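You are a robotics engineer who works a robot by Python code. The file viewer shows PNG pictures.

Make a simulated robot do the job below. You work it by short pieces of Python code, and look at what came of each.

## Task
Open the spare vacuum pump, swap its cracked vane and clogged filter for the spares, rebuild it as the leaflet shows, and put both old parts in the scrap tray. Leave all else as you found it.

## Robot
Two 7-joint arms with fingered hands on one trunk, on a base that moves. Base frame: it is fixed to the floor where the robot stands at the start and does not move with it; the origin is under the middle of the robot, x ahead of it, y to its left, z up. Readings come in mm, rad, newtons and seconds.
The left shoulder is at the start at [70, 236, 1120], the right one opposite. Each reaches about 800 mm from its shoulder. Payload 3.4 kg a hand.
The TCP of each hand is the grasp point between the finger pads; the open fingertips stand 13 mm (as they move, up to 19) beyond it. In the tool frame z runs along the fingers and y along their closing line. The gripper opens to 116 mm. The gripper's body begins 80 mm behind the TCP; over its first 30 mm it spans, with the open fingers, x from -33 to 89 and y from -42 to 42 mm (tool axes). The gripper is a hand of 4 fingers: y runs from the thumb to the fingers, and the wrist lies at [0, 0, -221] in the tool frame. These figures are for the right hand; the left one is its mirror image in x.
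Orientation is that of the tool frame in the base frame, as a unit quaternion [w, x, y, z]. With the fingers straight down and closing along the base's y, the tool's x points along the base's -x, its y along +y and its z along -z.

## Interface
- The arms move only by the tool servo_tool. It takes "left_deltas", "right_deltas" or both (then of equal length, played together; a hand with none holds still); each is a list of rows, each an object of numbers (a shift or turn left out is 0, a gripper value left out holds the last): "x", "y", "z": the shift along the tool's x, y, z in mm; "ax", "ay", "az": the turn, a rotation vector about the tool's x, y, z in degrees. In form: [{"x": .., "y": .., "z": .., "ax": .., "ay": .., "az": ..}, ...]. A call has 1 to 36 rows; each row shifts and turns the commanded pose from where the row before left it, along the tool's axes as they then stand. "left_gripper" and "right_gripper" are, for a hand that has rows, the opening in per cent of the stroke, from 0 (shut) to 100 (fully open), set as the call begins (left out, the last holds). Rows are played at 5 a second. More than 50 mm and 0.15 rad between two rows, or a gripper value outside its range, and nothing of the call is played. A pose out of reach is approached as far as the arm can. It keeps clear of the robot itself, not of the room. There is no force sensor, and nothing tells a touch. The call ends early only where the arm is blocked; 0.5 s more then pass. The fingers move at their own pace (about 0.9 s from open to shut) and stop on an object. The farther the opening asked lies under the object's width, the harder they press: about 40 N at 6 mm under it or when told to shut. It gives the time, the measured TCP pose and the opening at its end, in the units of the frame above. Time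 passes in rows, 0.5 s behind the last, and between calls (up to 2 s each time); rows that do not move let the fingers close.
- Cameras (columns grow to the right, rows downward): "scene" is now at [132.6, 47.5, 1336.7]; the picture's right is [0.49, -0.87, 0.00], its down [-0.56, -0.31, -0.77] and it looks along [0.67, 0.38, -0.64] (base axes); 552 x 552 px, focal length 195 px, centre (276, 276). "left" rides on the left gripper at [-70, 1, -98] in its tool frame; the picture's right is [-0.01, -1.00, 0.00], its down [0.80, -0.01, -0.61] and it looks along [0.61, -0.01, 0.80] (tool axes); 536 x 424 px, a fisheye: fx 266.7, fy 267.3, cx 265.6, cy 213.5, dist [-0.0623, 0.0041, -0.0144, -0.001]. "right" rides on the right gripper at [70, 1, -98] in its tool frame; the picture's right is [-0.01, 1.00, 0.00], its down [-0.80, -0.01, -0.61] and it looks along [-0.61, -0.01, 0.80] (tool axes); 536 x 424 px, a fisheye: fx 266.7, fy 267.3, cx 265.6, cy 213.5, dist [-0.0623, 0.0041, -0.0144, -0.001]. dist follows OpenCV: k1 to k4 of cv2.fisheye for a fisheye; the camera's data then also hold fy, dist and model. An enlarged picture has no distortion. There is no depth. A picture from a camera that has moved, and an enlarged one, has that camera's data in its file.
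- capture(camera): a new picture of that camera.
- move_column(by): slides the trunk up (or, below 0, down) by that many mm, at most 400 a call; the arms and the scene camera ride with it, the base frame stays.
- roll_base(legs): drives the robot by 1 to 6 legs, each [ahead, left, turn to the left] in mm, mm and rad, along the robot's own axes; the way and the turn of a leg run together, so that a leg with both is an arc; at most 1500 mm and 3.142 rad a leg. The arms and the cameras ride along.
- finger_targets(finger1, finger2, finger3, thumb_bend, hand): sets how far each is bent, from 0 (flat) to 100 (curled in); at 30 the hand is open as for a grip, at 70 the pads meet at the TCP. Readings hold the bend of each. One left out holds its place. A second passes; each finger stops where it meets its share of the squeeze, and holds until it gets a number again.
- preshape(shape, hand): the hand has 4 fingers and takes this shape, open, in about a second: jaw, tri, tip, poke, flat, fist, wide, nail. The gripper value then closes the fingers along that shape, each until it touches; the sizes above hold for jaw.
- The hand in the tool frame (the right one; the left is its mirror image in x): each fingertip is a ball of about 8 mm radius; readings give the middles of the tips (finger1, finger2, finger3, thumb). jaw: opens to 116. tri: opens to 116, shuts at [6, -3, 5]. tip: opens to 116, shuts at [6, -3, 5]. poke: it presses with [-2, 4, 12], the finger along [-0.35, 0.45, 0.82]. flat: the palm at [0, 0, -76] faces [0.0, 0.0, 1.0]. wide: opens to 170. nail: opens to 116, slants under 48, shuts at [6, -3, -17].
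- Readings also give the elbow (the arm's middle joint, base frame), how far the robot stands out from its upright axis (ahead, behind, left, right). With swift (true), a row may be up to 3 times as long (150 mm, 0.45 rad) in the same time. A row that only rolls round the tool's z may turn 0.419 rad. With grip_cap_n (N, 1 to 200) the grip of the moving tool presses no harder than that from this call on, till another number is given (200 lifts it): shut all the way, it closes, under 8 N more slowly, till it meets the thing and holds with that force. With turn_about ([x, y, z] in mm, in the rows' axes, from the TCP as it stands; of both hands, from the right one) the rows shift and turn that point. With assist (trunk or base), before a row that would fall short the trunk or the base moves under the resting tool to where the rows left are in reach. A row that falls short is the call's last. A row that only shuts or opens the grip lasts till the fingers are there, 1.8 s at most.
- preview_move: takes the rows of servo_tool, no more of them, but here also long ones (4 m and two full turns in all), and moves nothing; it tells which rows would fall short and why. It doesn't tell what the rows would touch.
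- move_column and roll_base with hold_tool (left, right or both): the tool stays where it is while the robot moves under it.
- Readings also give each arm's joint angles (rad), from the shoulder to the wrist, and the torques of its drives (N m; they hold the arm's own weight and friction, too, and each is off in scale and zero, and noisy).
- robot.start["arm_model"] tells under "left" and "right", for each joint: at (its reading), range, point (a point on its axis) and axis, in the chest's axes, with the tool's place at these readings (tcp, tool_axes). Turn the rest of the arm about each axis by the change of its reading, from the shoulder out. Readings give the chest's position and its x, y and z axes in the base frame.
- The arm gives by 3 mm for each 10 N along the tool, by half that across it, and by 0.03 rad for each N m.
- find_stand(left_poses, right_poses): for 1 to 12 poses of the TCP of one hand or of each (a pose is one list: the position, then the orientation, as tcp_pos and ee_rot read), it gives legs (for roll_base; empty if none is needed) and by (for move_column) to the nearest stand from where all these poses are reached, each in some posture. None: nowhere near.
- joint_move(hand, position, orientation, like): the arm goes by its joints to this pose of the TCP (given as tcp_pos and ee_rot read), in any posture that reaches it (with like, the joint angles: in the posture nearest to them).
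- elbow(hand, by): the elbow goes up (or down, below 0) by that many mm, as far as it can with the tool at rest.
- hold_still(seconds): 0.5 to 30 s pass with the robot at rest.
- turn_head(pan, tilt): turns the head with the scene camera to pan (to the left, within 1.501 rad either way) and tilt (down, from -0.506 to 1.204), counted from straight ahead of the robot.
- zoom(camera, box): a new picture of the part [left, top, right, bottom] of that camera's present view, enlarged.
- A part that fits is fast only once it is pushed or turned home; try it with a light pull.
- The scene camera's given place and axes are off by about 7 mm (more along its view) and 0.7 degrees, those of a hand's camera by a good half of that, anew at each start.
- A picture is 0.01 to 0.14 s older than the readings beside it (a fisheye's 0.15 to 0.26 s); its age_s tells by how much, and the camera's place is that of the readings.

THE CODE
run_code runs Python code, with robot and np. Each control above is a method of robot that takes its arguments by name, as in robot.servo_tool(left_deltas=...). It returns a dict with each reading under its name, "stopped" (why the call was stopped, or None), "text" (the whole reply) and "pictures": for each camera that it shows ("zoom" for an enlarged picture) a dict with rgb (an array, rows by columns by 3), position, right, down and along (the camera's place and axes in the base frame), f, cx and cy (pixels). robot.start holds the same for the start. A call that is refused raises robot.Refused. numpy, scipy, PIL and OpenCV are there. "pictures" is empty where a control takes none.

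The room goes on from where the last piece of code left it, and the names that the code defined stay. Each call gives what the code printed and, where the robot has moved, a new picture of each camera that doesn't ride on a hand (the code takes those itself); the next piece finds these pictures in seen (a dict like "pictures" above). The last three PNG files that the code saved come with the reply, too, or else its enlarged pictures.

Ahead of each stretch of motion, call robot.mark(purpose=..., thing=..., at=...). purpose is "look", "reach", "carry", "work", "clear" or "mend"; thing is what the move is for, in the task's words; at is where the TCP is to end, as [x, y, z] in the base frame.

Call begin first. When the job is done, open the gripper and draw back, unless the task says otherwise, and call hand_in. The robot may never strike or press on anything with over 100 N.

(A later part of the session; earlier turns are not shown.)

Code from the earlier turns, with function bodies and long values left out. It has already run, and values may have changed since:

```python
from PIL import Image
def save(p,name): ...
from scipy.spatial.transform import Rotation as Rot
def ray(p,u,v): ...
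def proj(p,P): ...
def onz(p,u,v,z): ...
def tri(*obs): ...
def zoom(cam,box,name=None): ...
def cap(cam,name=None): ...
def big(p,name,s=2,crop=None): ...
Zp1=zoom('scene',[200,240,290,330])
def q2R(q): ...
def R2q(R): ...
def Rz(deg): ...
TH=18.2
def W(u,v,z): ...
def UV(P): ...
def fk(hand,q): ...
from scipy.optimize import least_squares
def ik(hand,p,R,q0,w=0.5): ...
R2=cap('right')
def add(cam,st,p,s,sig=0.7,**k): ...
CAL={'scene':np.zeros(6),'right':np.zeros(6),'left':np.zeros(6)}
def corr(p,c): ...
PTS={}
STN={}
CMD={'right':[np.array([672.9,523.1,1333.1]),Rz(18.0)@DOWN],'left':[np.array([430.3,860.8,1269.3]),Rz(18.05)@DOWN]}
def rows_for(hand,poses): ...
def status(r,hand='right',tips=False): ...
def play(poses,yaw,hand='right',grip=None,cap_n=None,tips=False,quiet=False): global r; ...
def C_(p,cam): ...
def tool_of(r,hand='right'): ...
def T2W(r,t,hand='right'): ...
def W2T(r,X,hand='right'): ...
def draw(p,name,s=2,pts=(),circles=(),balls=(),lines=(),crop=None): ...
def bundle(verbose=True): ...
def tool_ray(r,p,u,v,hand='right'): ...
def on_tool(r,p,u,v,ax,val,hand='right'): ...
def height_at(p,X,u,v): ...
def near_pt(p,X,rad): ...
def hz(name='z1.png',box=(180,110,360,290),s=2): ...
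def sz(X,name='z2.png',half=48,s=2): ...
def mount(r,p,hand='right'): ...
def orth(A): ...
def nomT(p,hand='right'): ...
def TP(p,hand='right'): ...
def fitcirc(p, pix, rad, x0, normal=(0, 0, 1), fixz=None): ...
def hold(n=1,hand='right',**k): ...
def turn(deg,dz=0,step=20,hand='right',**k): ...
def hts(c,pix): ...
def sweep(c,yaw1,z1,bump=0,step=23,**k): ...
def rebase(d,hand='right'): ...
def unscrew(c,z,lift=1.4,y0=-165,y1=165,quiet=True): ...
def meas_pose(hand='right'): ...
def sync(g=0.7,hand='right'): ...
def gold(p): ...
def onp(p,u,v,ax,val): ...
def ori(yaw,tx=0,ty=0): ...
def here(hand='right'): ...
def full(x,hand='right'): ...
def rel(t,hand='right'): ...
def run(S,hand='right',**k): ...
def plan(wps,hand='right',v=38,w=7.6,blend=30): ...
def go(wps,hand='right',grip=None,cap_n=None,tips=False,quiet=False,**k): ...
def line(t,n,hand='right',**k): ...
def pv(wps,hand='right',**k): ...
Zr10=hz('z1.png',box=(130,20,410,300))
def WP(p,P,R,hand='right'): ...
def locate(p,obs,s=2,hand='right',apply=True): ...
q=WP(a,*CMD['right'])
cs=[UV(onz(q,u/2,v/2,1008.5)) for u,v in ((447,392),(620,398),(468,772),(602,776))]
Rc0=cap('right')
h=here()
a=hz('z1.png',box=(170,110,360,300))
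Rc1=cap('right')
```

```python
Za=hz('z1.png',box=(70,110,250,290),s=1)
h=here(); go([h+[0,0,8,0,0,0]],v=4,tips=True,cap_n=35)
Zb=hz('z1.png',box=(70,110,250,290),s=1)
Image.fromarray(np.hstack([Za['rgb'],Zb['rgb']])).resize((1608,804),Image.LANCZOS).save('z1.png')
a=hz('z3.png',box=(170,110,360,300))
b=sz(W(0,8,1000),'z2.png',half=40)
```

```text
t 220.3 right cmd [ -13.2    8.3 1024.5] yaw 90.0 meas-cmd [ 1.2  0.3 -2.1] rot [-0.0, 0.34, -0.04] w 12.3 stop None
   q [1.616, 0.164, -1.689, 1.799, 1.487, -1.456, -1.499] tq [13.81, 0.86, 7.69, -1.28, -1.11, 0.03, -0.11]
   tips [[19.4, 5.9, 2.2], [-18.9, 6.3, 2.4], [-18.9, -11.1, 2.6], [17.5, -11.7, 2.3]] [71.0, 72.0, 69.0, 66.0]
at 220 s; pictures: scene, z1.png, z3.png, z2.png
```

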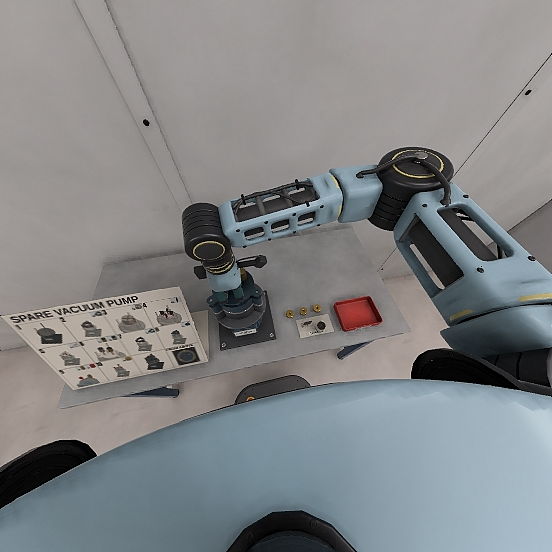

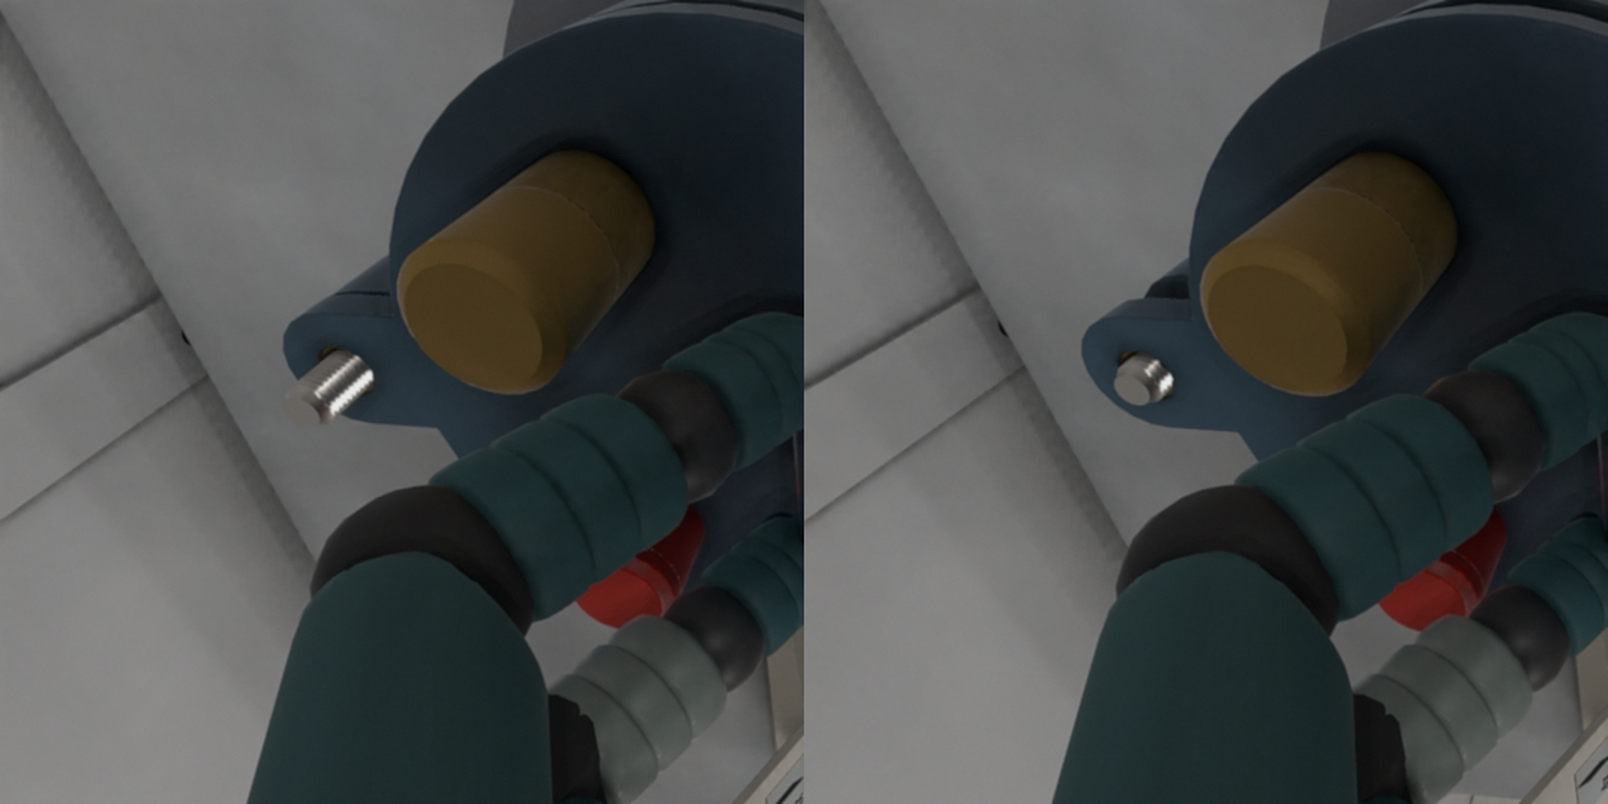

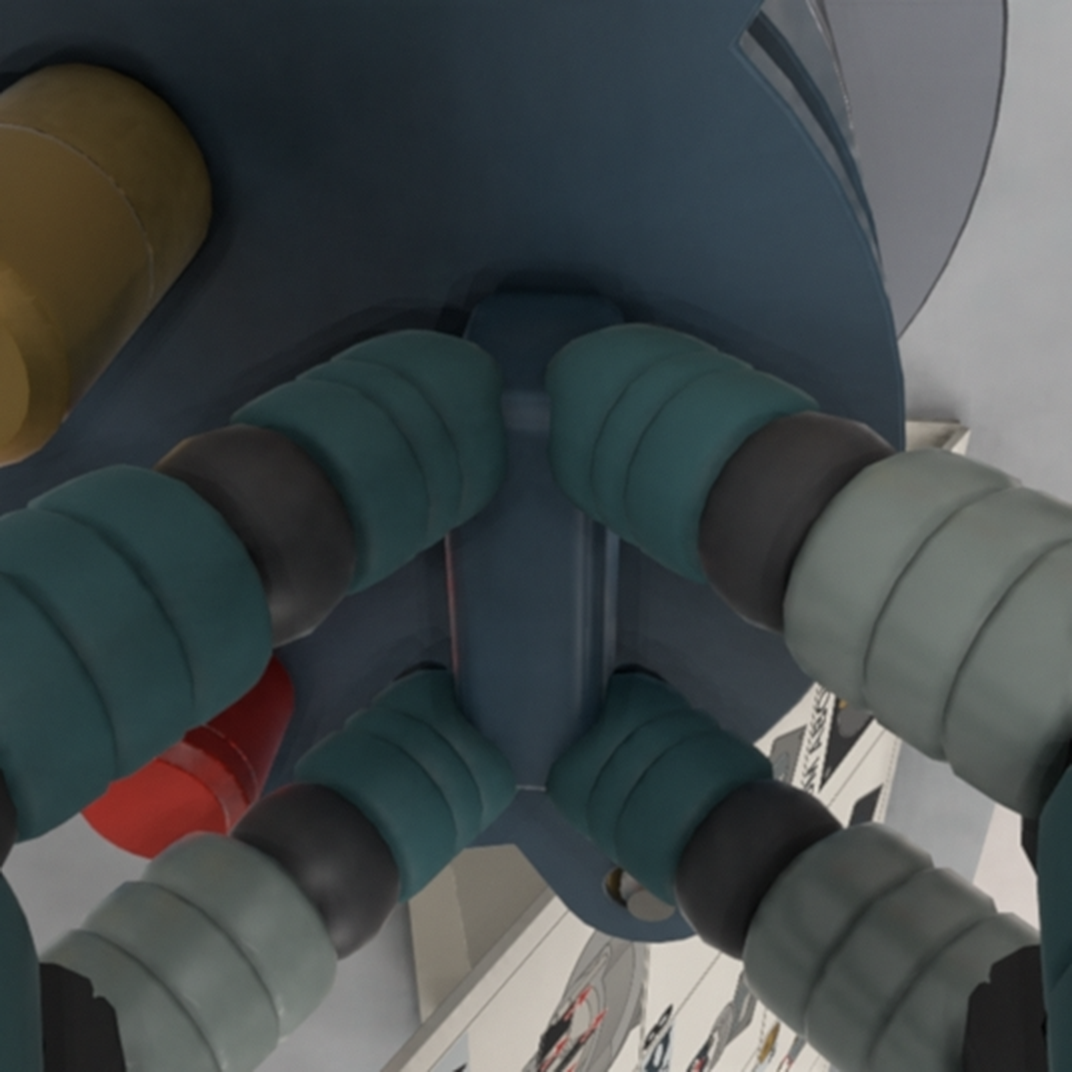

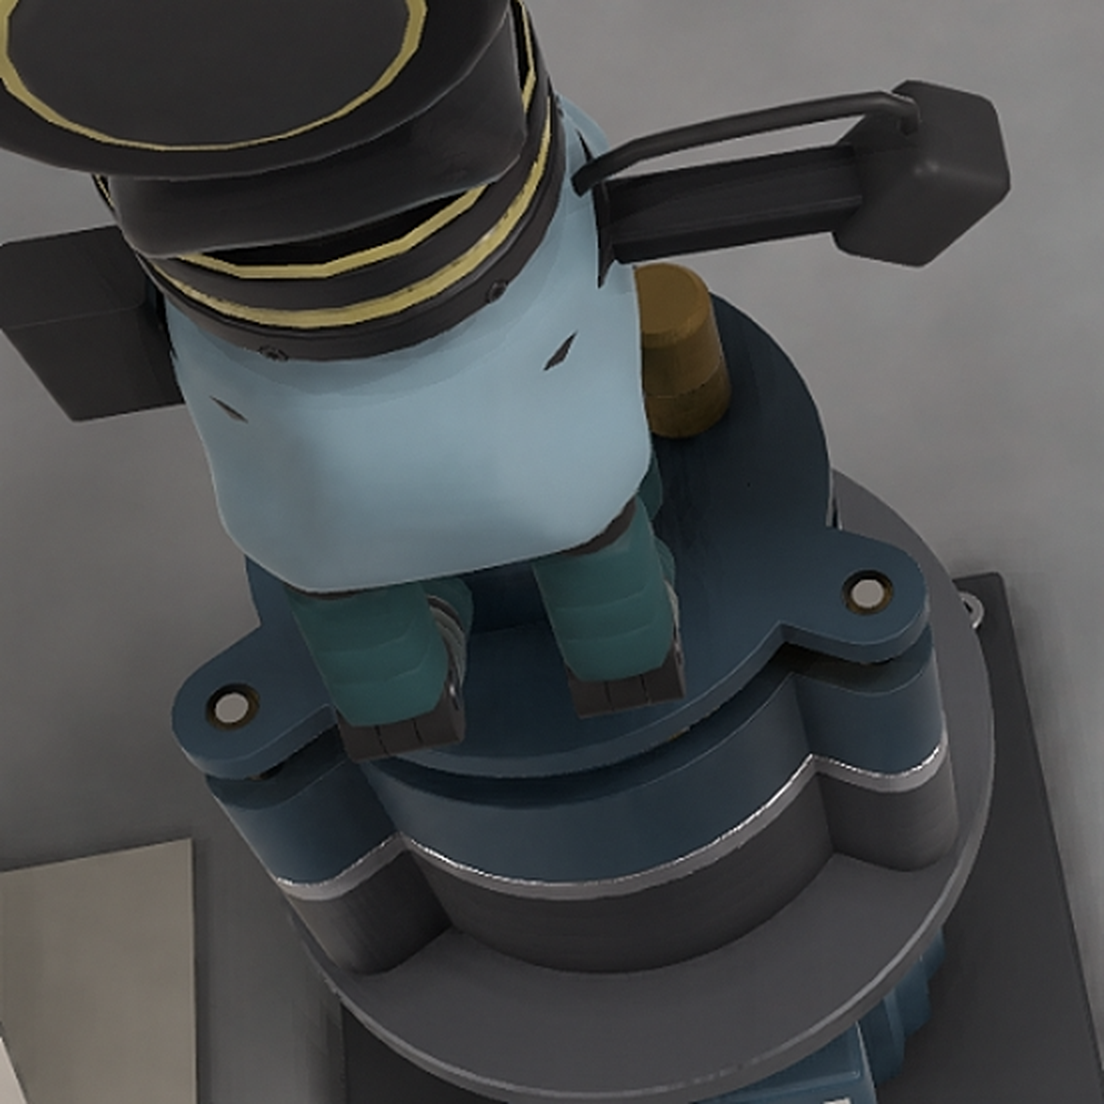

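```python
h=here()
go([h+[0,0,45,0,0,0],(20,-200,1065),(49,-470,900),(49,-475,790)],blend=[18,80,60],v=32,tips=True)
sync(0.6)
Zp11=sz(W(10,8,970),'z2.png',half=36)
b=sz(W(60,-475,770),'z1.png',half=48)
a=hz('z3.png',box=(170,110,360,300),s=1)
```

```text
t 226.4 right cmd [  49. -475.  790.] yaw 90.0 meas-cmd [ 1.5  1.  -0.6] rot [0.29, 0.12, 0.07] w 12.3 stop None
   q [1.206, 1.161, -1.939, 1.433, 1.456, -0.756, -2.784] tq [10.66, 2.43, 5.72, -0.26, -0.24, 0.35, -0.02]
   tips [[19.4, 5.9, 2.2], [-18.9, 6.3, 2.4], [-18.9, -11.1, 2.6], [17.5, -11.7, 2.3]] [72.0, 72.0, 69.0, 66.0]
   sync [ 1.1  1.9 -0.8] [0.24, 0.09, 0.05]
at 226 s; pictures: scene, z2.png, z1.png, z3.png
```

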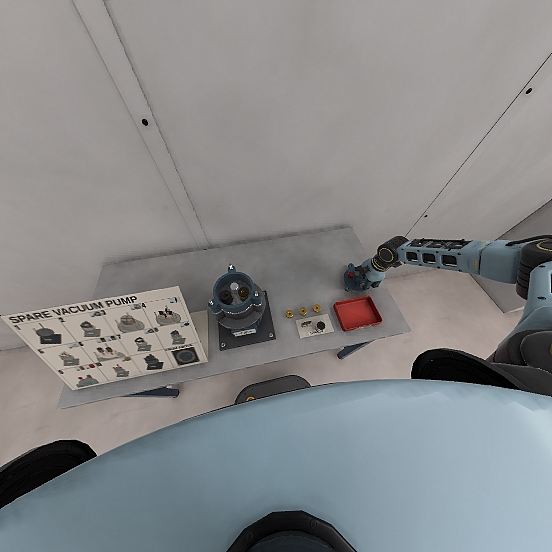

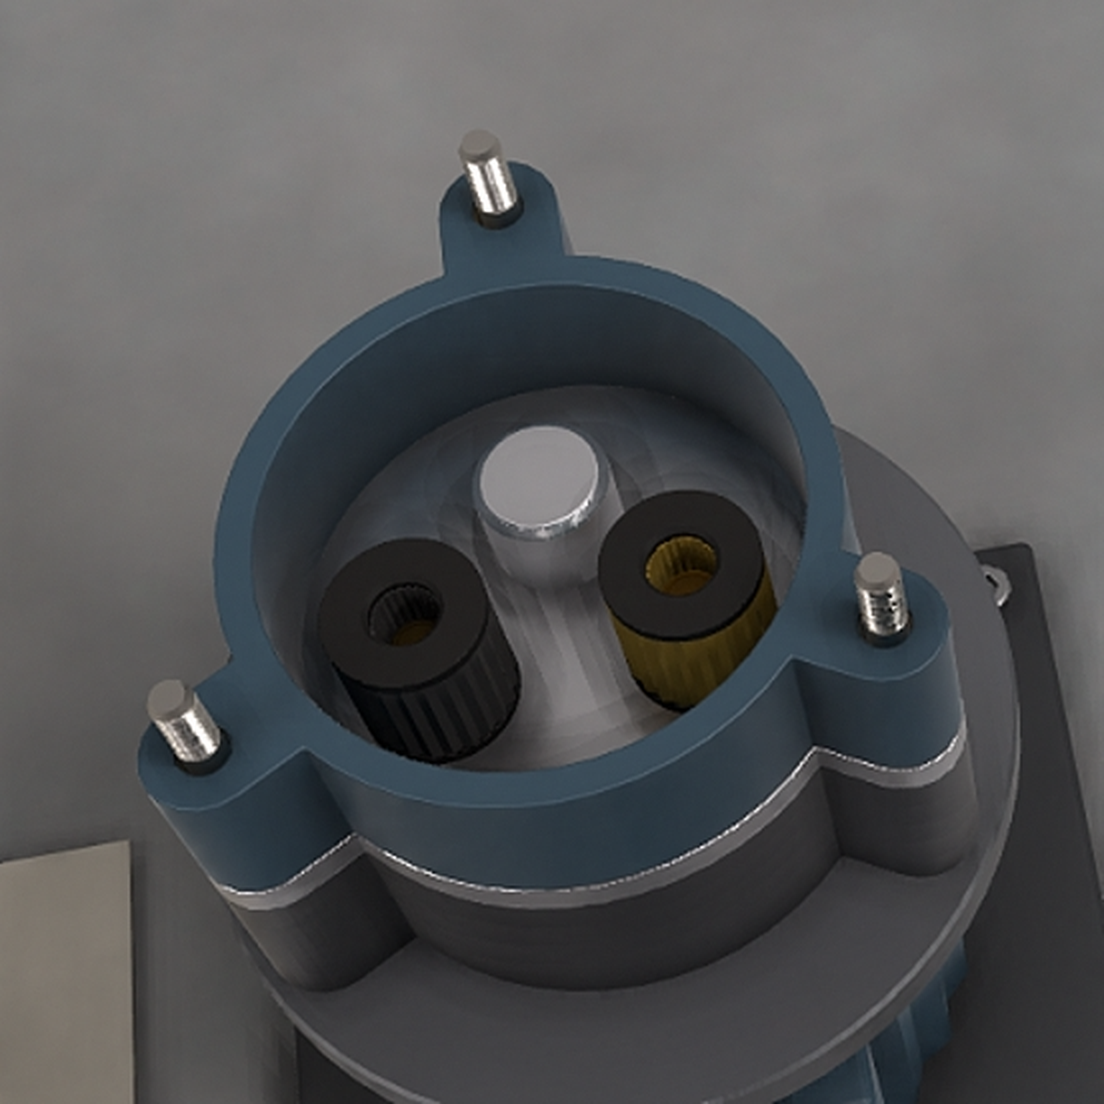

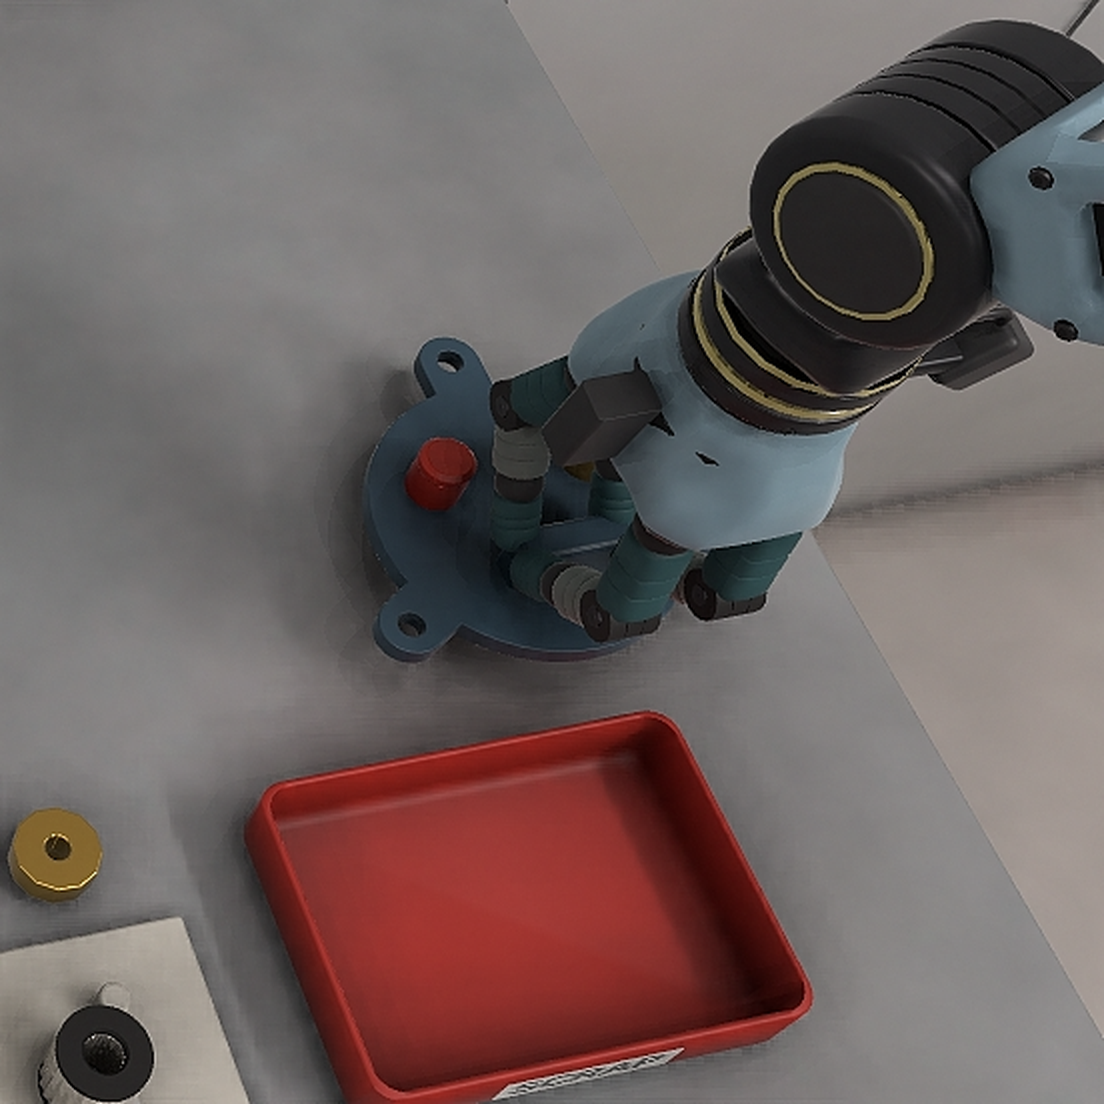

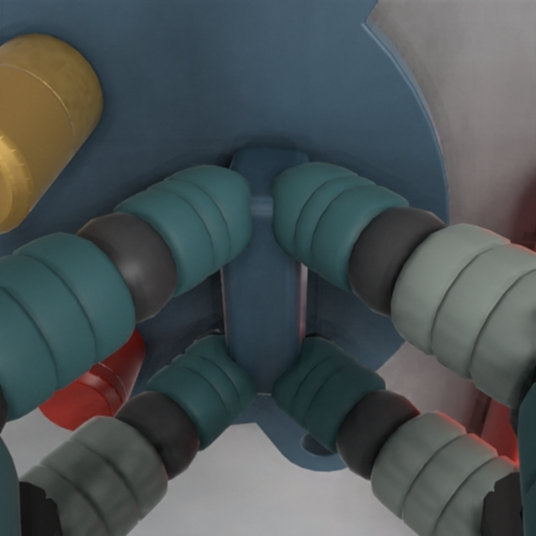

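```python
go([(50,-474,774)],v=7)
go([(50,-474,767.8)],v=3)
a=hz('z3.png',box=(170,110,360,300),s=1)
b=sz(W(60,-475,770),'z1.png',half=30)
```

```text
t 227.5 right cmd [  50. -474.  774.] yaw 90.0 meas-cmd [ 2.   0.8 -1.1] rot [0.29, 0.12, 0.07] w 12.3 stop None
   q [1.164, 1.115, -1.936, 1.367, 1.478, -0.721, -2.808] tq [10.14, 2.98, 5.56, -1.35, -0.24, 0.5, 0.02]
t 228.5 right cmd [  50.  -474.   767.8] yaw 90.0 meas-cmd [1.2 0.5 0.1] rot [0.17, -0.1, -0.03] w 12.4 stop None
   q [1.15, 1.105, -1.936, 1.353, 1.477, -0.705, -2.805] tq [9.87, 2.15, 4.89, -0.91, -0.11, 0.44, -0.11]
at 229 s; pictures: scene, z3.png, z1.png
```

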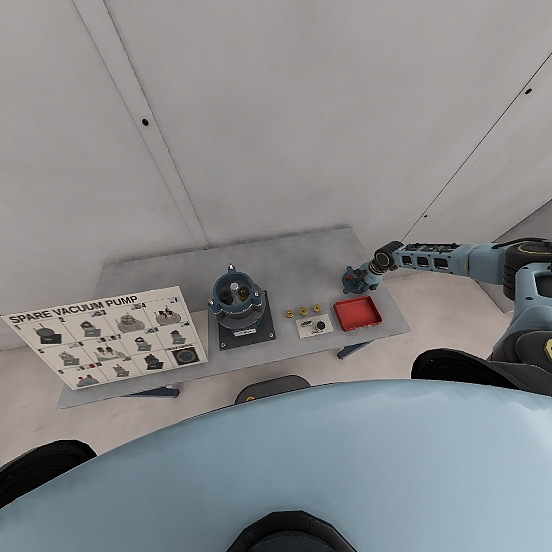

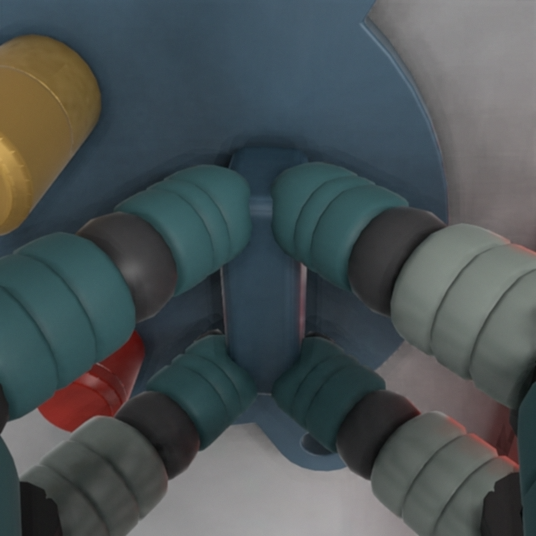

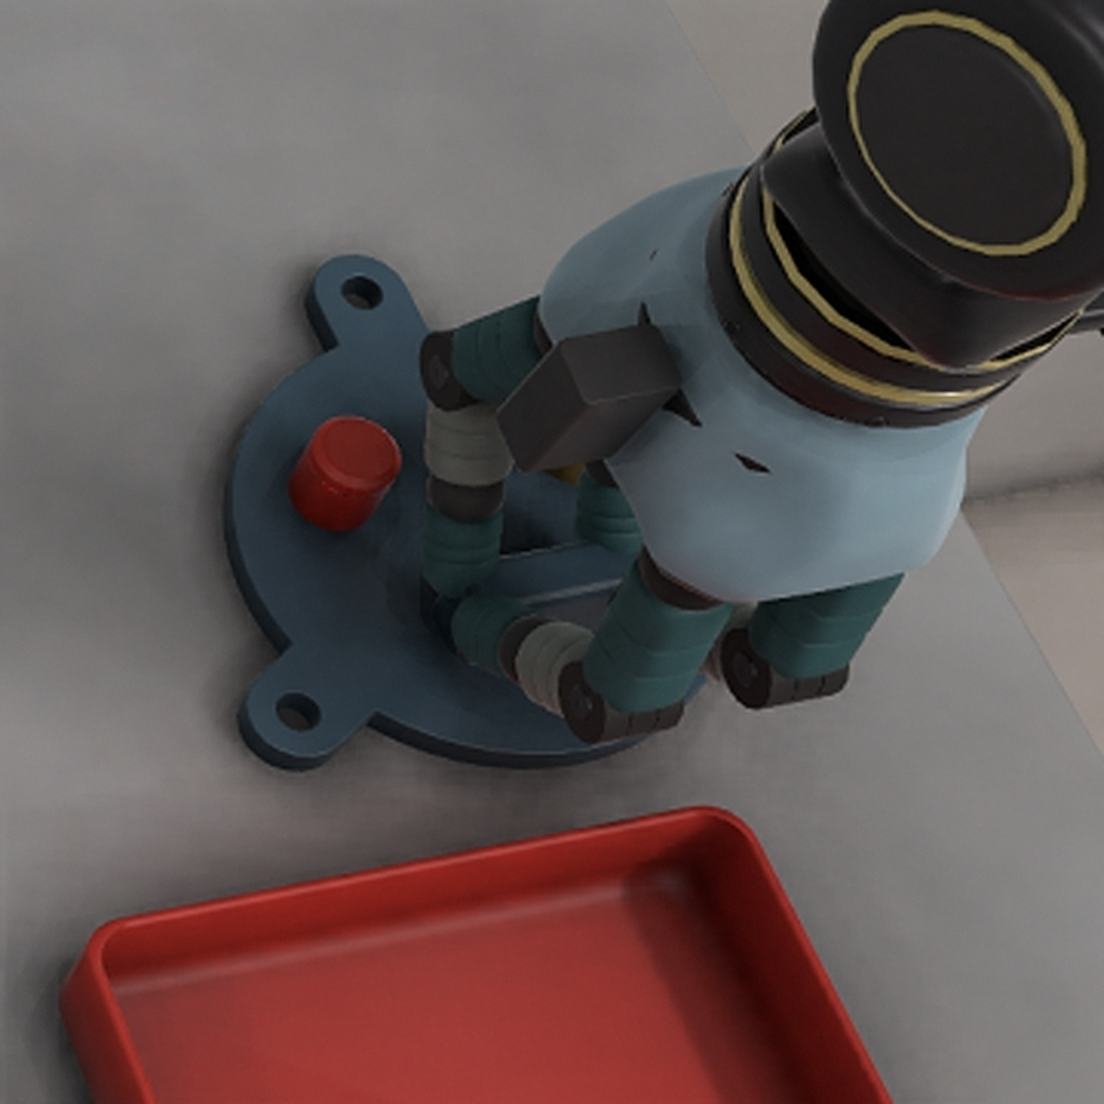

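```python
line([50,-474,765.8],2)
robot.mark(purpose='clear',thing='cover of the pump',at=W(47,-474,810).tolist())
line([48,-474,765.8],1,grip=19,tips=True)
a=hz('z3.png',box=(170,110,360,300),s=1); Zcov=a; COV=here()
T=TP(R2)
print('open finger',[onp(T,u/2,v/2,0,x) for u,v,x in ((817,356,19),(831,396,19),(882,474,29.5))],[onp(T,u/2,v/2,0,x) for u,v,x in ((256,363,19),(241,402,19),(208,510,19))])
p11=C_(Zp11,'scene')
add('scene','s11',Zp11,2,sB=(478,146),sFR=(875,569),sFL=(169,697))
bundle(False); p11=corr(Zp11,CAL['scene']+STN['s11'])
for n,pp,z in (('ring out',[(214,575),(260,420),(445,273),(565,255),(760,340),(840,480),(790,655),(650,770),(480,806),(305,748),(232,657)],984),('ring in',[(249,570),(300,410),(545,283),(750,365),(806,500),(700,715),(490,772),(320,712)],984),
  ('black',[(318,625),(400,538),(490,600),(405,688)],980),('yellow',[(598,575),(682,490),(765,555),(680,637)],980),('knob',[(476,485),(540,425),(603,478),(541,538)],970)):
    c,e=fitcirc(p11,np.array(pp)/2,30,np.r_[W(11,8,0)[:2],z],fixz=z); print(n,UV(np.r_[c[:2],z]),c[2],e)
```

```text
t 229.2 right cmd [  50.  -474.   765.8] yaw 90.0 meas-cmd [1.2 0.5 2. ] rot [0.17, -0.1, -0.03] w 12.4 stop None
   q [1.148, 1.105, -1.936, 1.353, 1.475, -0.705, -2.805] tq [7.37, 1.76, 4.4, -0.13, 0.08, 0.4, -0.06]
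t 230.1 right cmd [  48.  -474.   765.8] yaw 90.0 meas-cmd [ 0.9  1.  -0.5] rot [0.01, -0.08, -0.03] w 19.5 stop None
   q [1.143, 1.105, -1.937, 1.353, 1.473, -0.698, -2.803] tq [9.19, 3.7, 4.23, -0.2, -0.06, 0.12, -0.11]
   tips [[18.2, 11.0, 2.3], [-18.9, 10.3, 2.5], [-19.2, -16.1, 3.2], [18.8, -14.8, 2.7]] [69.0, 69.0, 65.0, 63.0]
open finger [array([19. , 67.2,  5.1]), array([ 19. ,  62.4, -11.9]), array([ 29.5,  50.4, -47.3])] [array([ 19. , -66.5,   4.6]), array([ 19. , -62.7, -11.6]), array([ 19., -55., -43.])]
ring out [  9.7   8.3 984. ] 56.355287957731335 [-0.2 -0.6  0.9  0.7 -1.8  0.4  0.5  0.1 -0.1 -0.   0. ]
ring in [  9.4   7.9 984. ] 50.42815898245709 [-0.1  0.3  0.6 -0.8 -0.4  1.5 -0.7 -0.3]
black [ -2.7  32.3 980. ] 15.264370203563603 [ 0. -0.  0. -0.]
yellow [ -3.1 -17.6 980. ] 15.071561579393746 [ 0. -0.  0. -0.]
knob [ 25.2   7.2 970. ] 12.073074533443299 [-0.2  0.2 -0.2  0.2]
at 230 s; pictures: scene, z3.png
```

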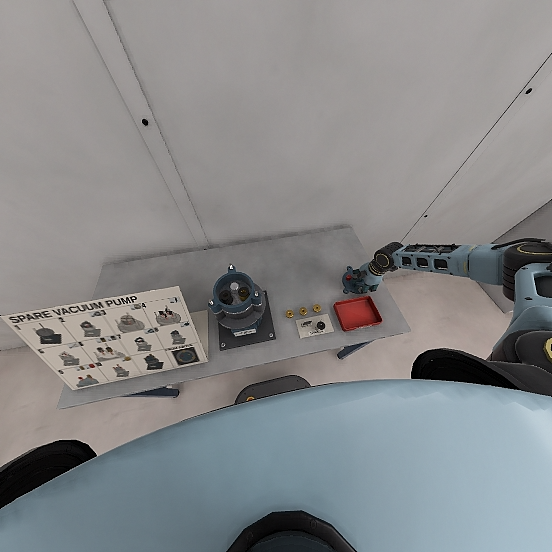

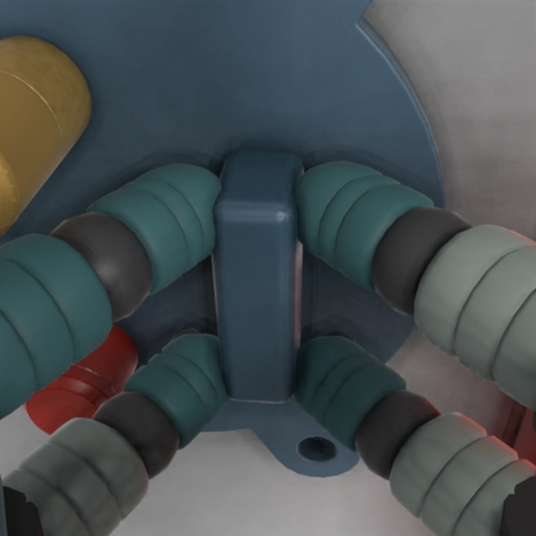

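```python
go([(46,-474,790),(45,-472,830)],v=18,blend=8,tips=True)
Zcov2=hz('z1.png',box=(130,20,410,300),s=1); COV2=here()
robot.mark(purpose='reach',thing='filter housing ring of the pump',at=W(18.5,8,980).tolist())
r=robot.preshape(shape='wide',hand='right'); status(r,tips=True)
pv([(35,-400,1000,60,3),(25,-170,1070,25,0),(18.5,8,1070,0,0),(18.5,8,1020,0,0)],blend=[60,80,25])
```

```text
t 231.8 right cmd [  45. -472.  830.] yaw 90.0 meas-cmd [ 1.1 -0.9 -2.1] rot [0.02, -0.08, -0.19] w 22.4 stop None
   q [1.309, 1.257, -1.953, 1.569, 1.426, -0.841, -2.752] tq [9.35, 2.38, 5.61, 0.04, -0.07, 0.14, -0.13]
   tips [[18.1, 18.2, 4.4], [-19.4, 17.3, 4.2], [-18.8, -19.5, 5.6], [18.2, -17.7, 4.4]] [63.0, 63.0, 63.0, 62.0]
t 232.7 right cmd [  45. -472.  830.] yaw 90.0 meas-cmd [ 1.1 -0.7 -2. ] rot [0.01, -0.08, 0.06] w 165.9 stop None
   q [1.311, 1.257, -1.953, 1.569, 1.426, -0.841, -2.754] tq [8.85, 1.61, 4.87, -0.44, -0.16, 0.27, -0.1]
   tips [[19.3, 92.9, -11.6], [-19.4, 93.7, -12.2], [-19.0, -92.3, -11.5], [18.3, -91.6, -11.3]] [0.0, 0.0, 0.0, 11.0]
19 every row is in reach
right fingertips at the last pose, as now bent (base frame): [[581.0, 577.0, 1033.0], [617.0, 588.0, 1033.0], [675.0, 411.0, 1032.0], [639.0, 402.0, 1031.0]]
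at 233 s; pictures: scene, z1.png
```

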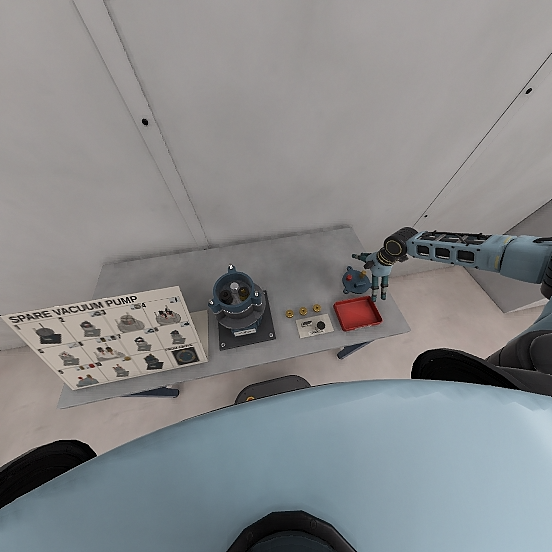

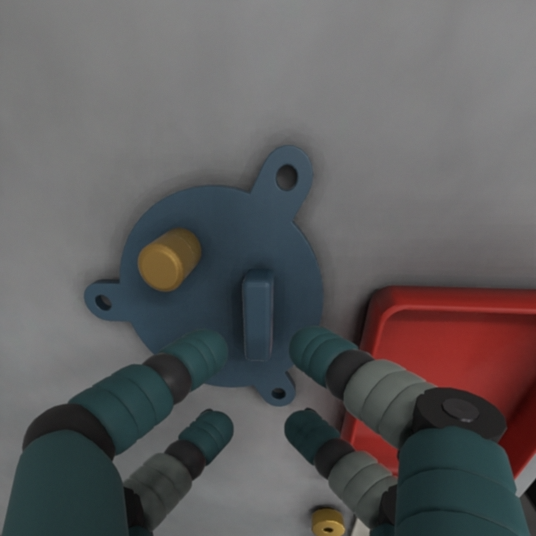

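```python
go([(35,-400,1000,60,3),(25,-170,1070,25,0),(18.5,8,1070,0,0),(18.5,8,1022,0,0)],blend=[60,80,25],grip=76,tips=True)
Zr12=hz('z1.png',box=(110,15,430,335))
b=sz(W(10,8,980),'z2.png',half=44)
```

```text
t 238.1 right cmd [  18.5    8.  1022. ] yaw 0.0 meas-cmd [0.7 1.2 2.2] rot [0.11, -0.02, -0.14] w 130.7 stop None
   q [1.641, 0.14, -1.702, 1.607, 1.635, -1.442, -0.113] tq [11.48, -1.18, 5.81, -0.86, -0.11, 0.1, -0.06]
   tips [[18.5, 72.9, 1.5], [-18.9, 73.0, 0.9], [-18.4, -73.5, 1.6], [17.3, -71.2, 1.2]] [23.0, 23.0, 23.0, 31.0]
at 238 s; pictures: scene, z1.png, z2.png
```

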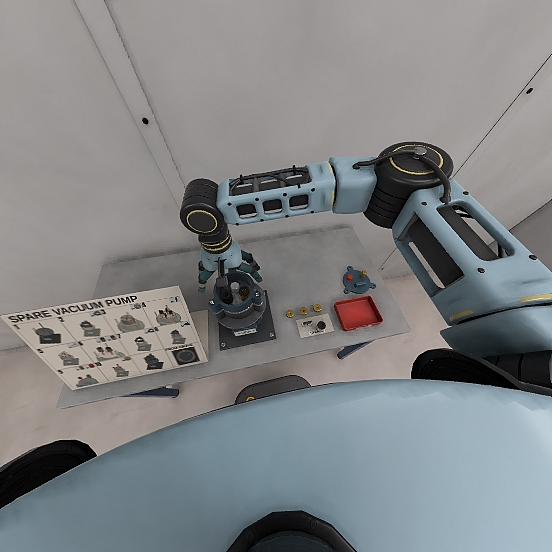

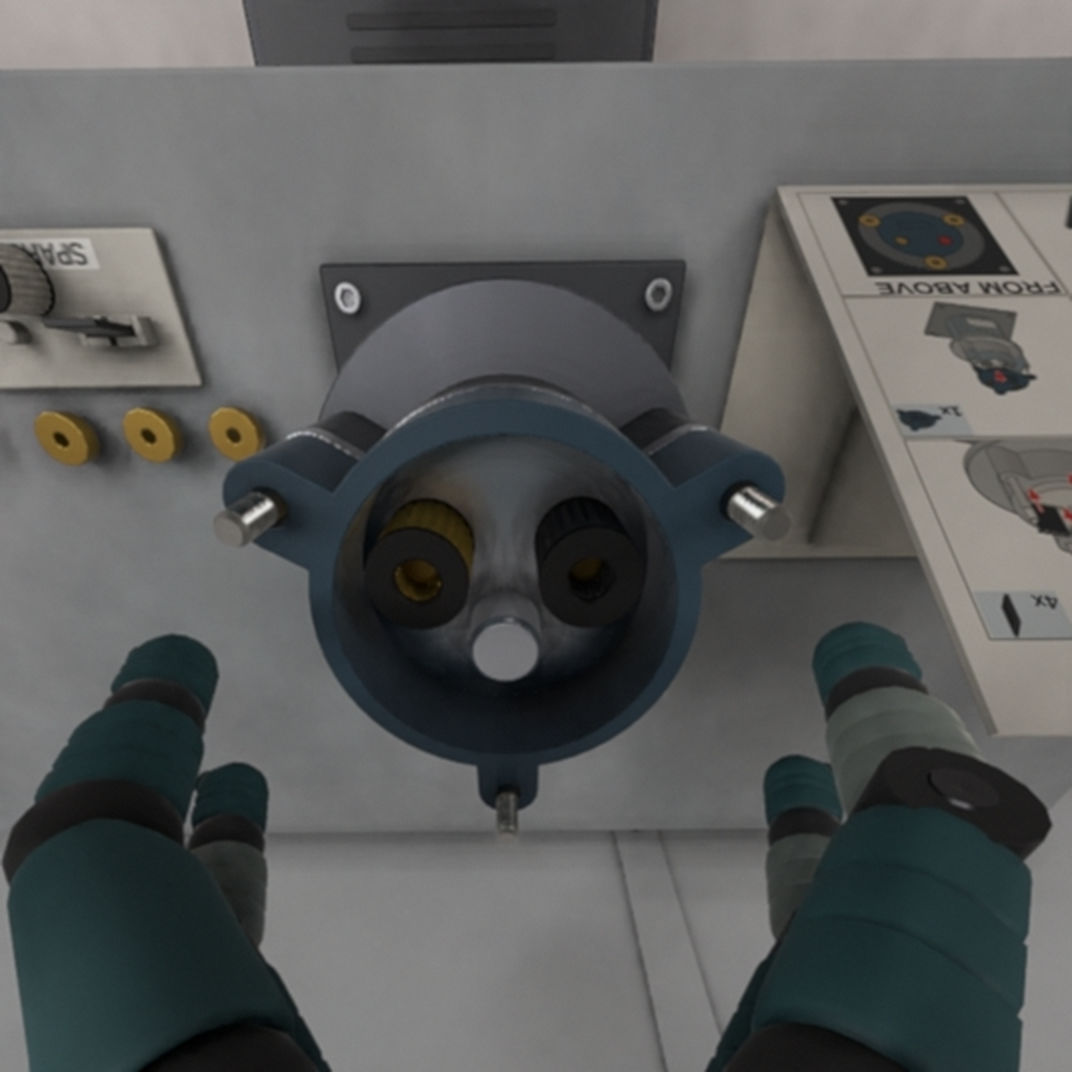

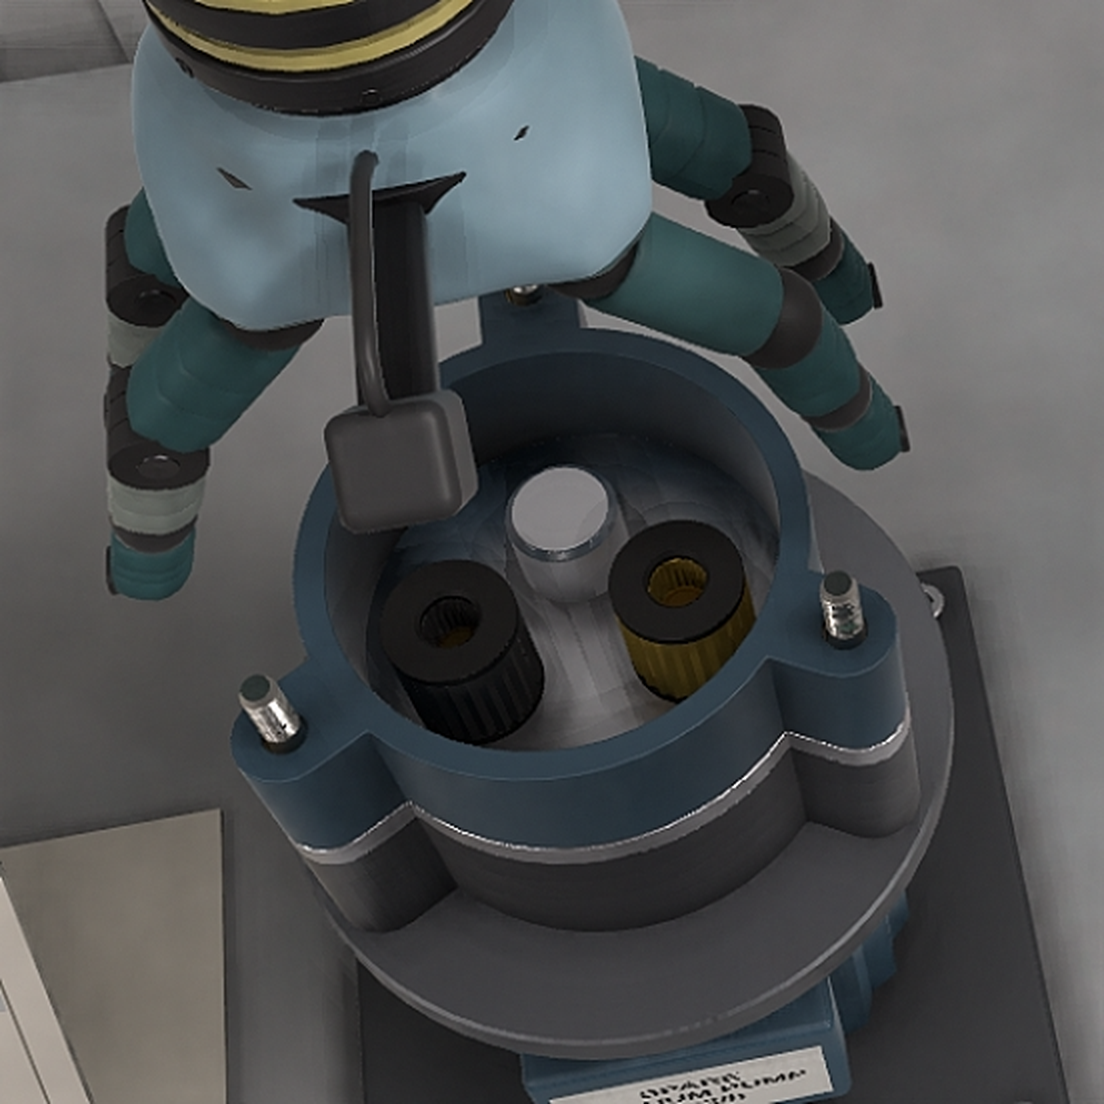

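```python
Zp12=b
add('right','r12',Zr12,2,sFR=(229,531),sFL=(776,524),sB=(507,833),bFR=(348,298),bFL=(658,293),knob=(504,652),fy=(416,579),fb=(591,577),cBL=(201,385),cFL=(152,229))
add('scene','s12',Zp12,2,sFR=(838,584),sFL=(257,688),knob=(559,507),fy=(677,580),fb=(447,621))
add('scene','s11',Zp11,2,knob=(539,477),fy=(681,564),fb=(405,613))
add('right','r10',Zr10,2,sFR=(565,405),sB=(130,680),sFL=(545,882),bFR=(699,262),bBR=(327,266),brass=(272,603))
bundle()
q,P,R=locate(Zr12,dict(sFR=(229,531),sFL=(776,524),sB=(507,833),bFR=(348,298),bFL=(658,293)))
print('leaflet corner',UV(tri((q,993/2,735/2),(corr(Zp1,CAL['scene']+STN['s1']),138/2,222/2))[0]))
go([(18.5,8,1000),(18.5,8,979.5)],v=10,blend=3)
a=hz('z1.png',box=(110,15,430,335))
```

```text
scene [-4.5  2.1 -3.5 -4.3  2.4  5.1] +- [1.  1.  1.  1.6 1.7 1.6]
right [-1.4 -6.4  0.6 -5.8 -2.4  5. ] +- [0.2 0.2 0.4 0.9 1.3 1.5]
bBL [ 97.5  92.8 758.1] +- [0.8 0.7 0.9]
bBR [ 96.2 -78.  758.2] +- [0.5 0.5 0.9]
bFL [-72.9  94.1 758.1] +- [0.6 0.6 0.9]
bFR [-74.2 -76.3 758.1] +- [0.4 0.4 0.9]
brass [  28.6  -22.1 1024. ] +- [0.4 0.3 0.7]
cBL [ -35.8 -176.9  746.9] +- [0.5 0.5 0.8]
cBR [ -37.  -305.7  746.9] +- [0.6 0.5 0.8]
cFL [-104.  -176.7  746.9] +- [0.5 0.5 0.8]
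cFR [-105.2 -305.1  746.9] +- [0.6 0.6 0.8]
fb [ -1.5  32.8 978.9] +- [1.5 1.2 3.4]
fil [ -85.1 -255.6  780.9] +- [0.5 0.5 0.9]
fy [ -1.5 -17.1 978.2] +- [0.9 0.5 1.7]
knob [ 27.4   7.5 969.5] +- [2.2 1.2 4.1]
nB [  80.7    7.6 1008.9] +- [0.5 0.4 0.6]
nFL [ -22.6   68.1 1008.8] +- [0.4 0.4 0.6]
nFR [ -23.5  -51.5 1008.8] +- [0.4 0.3 0.6]
peg [ -62.4 -271.5  757.6] +- [0.6 0.5 1.2]
red [  28.9   37.8 1009.8] +- [0.4 0.4 0.8]
sB [  81.3    7.5 1003.1] +- [0.5 0.4 0.6]
sFL [ -22.5   68.3 1003.3] +- [0.4 0.4 0.6]
sFR [ -23.4  -51.8 1003.3] +- [0.4 0.3 0.6]
vLB [ -60.  -198.3  792. ] +- [0.5 0.5 0.8]
vLF [ -63.2 -198.3  792.2] +- [0.5 0.5 0.8]
vRB [ -60.5 -224.5  792. ] +- [0.5 0.5 0.8]
vRF [ -63.6 -224.6  791.9] +- [0.5 0.5 0.8]
rms 0.6688582701422743 [('r4', 'cBR', [2.2, 0.1]), ('r3', 'sFR', [-0.2, -2.2]), ('r10', 'sFR', [-0.2, -2.2])]
located [  18.8   10.  1023.2] vs cmd [0.3 2.  1.2] vs reading [-0.2  0.9 -0.6] rot [0.14, -0.1, -0.17] res [ 0.6 -0.7 -0.6 -0.3  0.1  1.1 -0.2 -0.1  0.7  0.5]
leaflet corner [  39.1  151.1 1003.8]
t 240.0 right cmd [ 18.5   8.  979.5] yaw 0.0 meas-cmd [ 0.8 -2.5  0.1] rot [0.11, -0.02, -0.14] w 130.7 stop None
   q [1.564, 0.138, -1.759, 1.592, 1.559, -1.375, -0.117] tq [11.69, -1.51, 5.9, -0.3, -0.18, 0.19, -0.05]
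at 240 s; pictures: scene, z1.png
```

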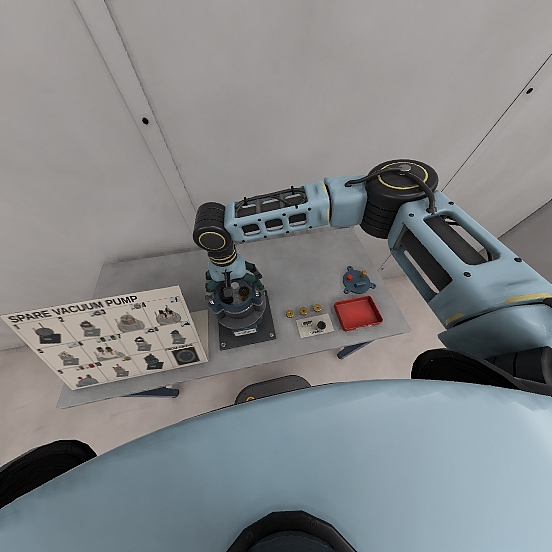

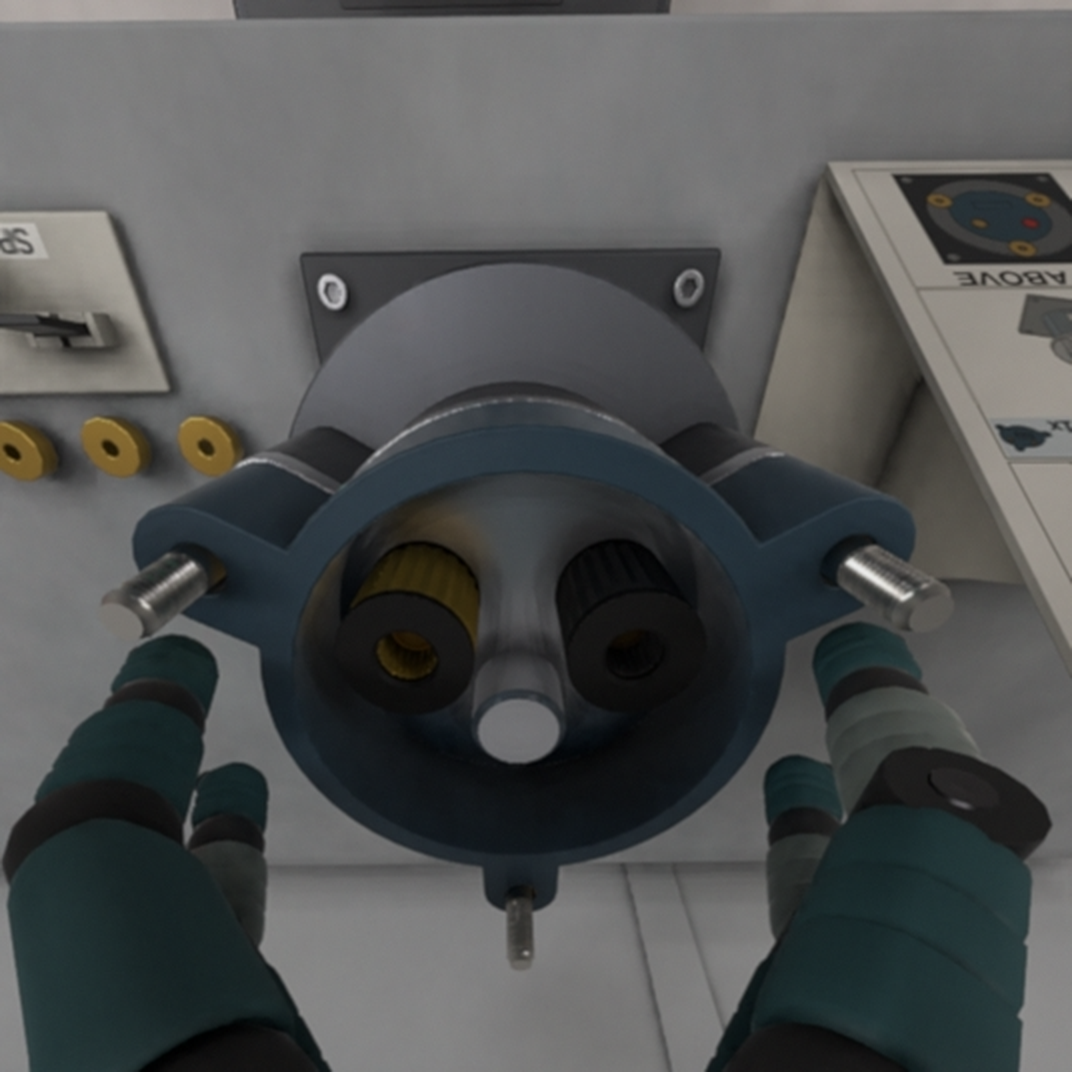

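```python
Zr13=a
add('right','r13',Zr13,2,sFR=(121,617),sFL=(932,611),sB=(521,964),bFR=(333,292),bFL=(688,287),knob=(517,731),fy=(406,655),fb=(636,654),cBL=(169,391),cFL=(106,212))
q,P,R=locate(Zr13,dict(sFR=(121,617),sFL=(932,611),sB=(521,964),bFR=(333,292),bFL=(688,287)))
line([18.5,8,979.5],1,grip=0,cap_n=30)
hold(2,tips=True)
Zring0=hz('z1.png',box=(110,15,430,335)); RING0=here()
robot.mark(purpose='carry',thing='filter housing ring of the pump',at=W(157,-335,777).tolist())
h=here(); go([h+[0,0,14,0,0,0]],v=5,tips=True)
a=hz('z2.png',box=(110,15,430,335))
b=sz(W(10,8,980),'z3.png',half=44)
```

```text
located [ 19.3   6.3 978. ] vs cmd [ 0.8 -1.7 -1.5] vs reading [ 0.5  0.6 -1.2] rot [0.17, 0.03, -0.1] res [ 0.2  0.7 -0.2 -0.6 -0.  -0.3 -0.7 -0.2  1.3  0.4]
t 240.9 right cmd [ 18.5   8.  979.5] yaw 0.0 meas-cmd [-0.5 -0.1  1.6] rot [0.11, -0.02, -0.14] w 112.0 stop None
   q [1.564, 0.133, -1.758, 1.592, 1.559, -1.379, -0.112] tq [12.32, -1.71, 6.88, -0.25, 0.01, 0.01, -0.04]
t 242.0 right cmd [ 18.5   8.  979.5] yaw 0.0 meas-cmd [ 6.1 -0.3  0.2] rot [0.25, -0.62, 0.69] w 96.2 stop None
   q [1.569, 0.134, -1.758, 1.593, 1.548, -1.375, -0.12] tq [8.63, -5.66, 6.05, 4.02, 3.11, -0.21, 0.02]
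   tips [[19.0, 57.0, 5.6], [-19.2, 48.3, 6.0], [-18.8, -46.3, 5.8], [21.8, -57.2, 4.5]] [36.0, 43.0, 43.0, 36.0]
t 243.3 right cmd [ 18.5   8.  993.5] yaw 0.0 meas-cmd [ 6.5 -0.1 -4.5] rot [0.36, -0.64, 0.33] w 94.8 stop None
   q [1.583, 0.14, -1.742, 1.606, 1.559, -1.393, -0.112] tq [10.81, -6.1, 8.9, 4.47, 3.57, -0.23, 0.27]
   tips [[19.0, 57.0, 5.6], [-19.2, 48.3, 6.0], [-18.8, -46.3, 5.8], [21.2, -57.4, 3.8]] [36.0, 43.0, 43.0, 37.0]
at 243 s; pictures: scene, z1.png, z2.png, z3.png
```

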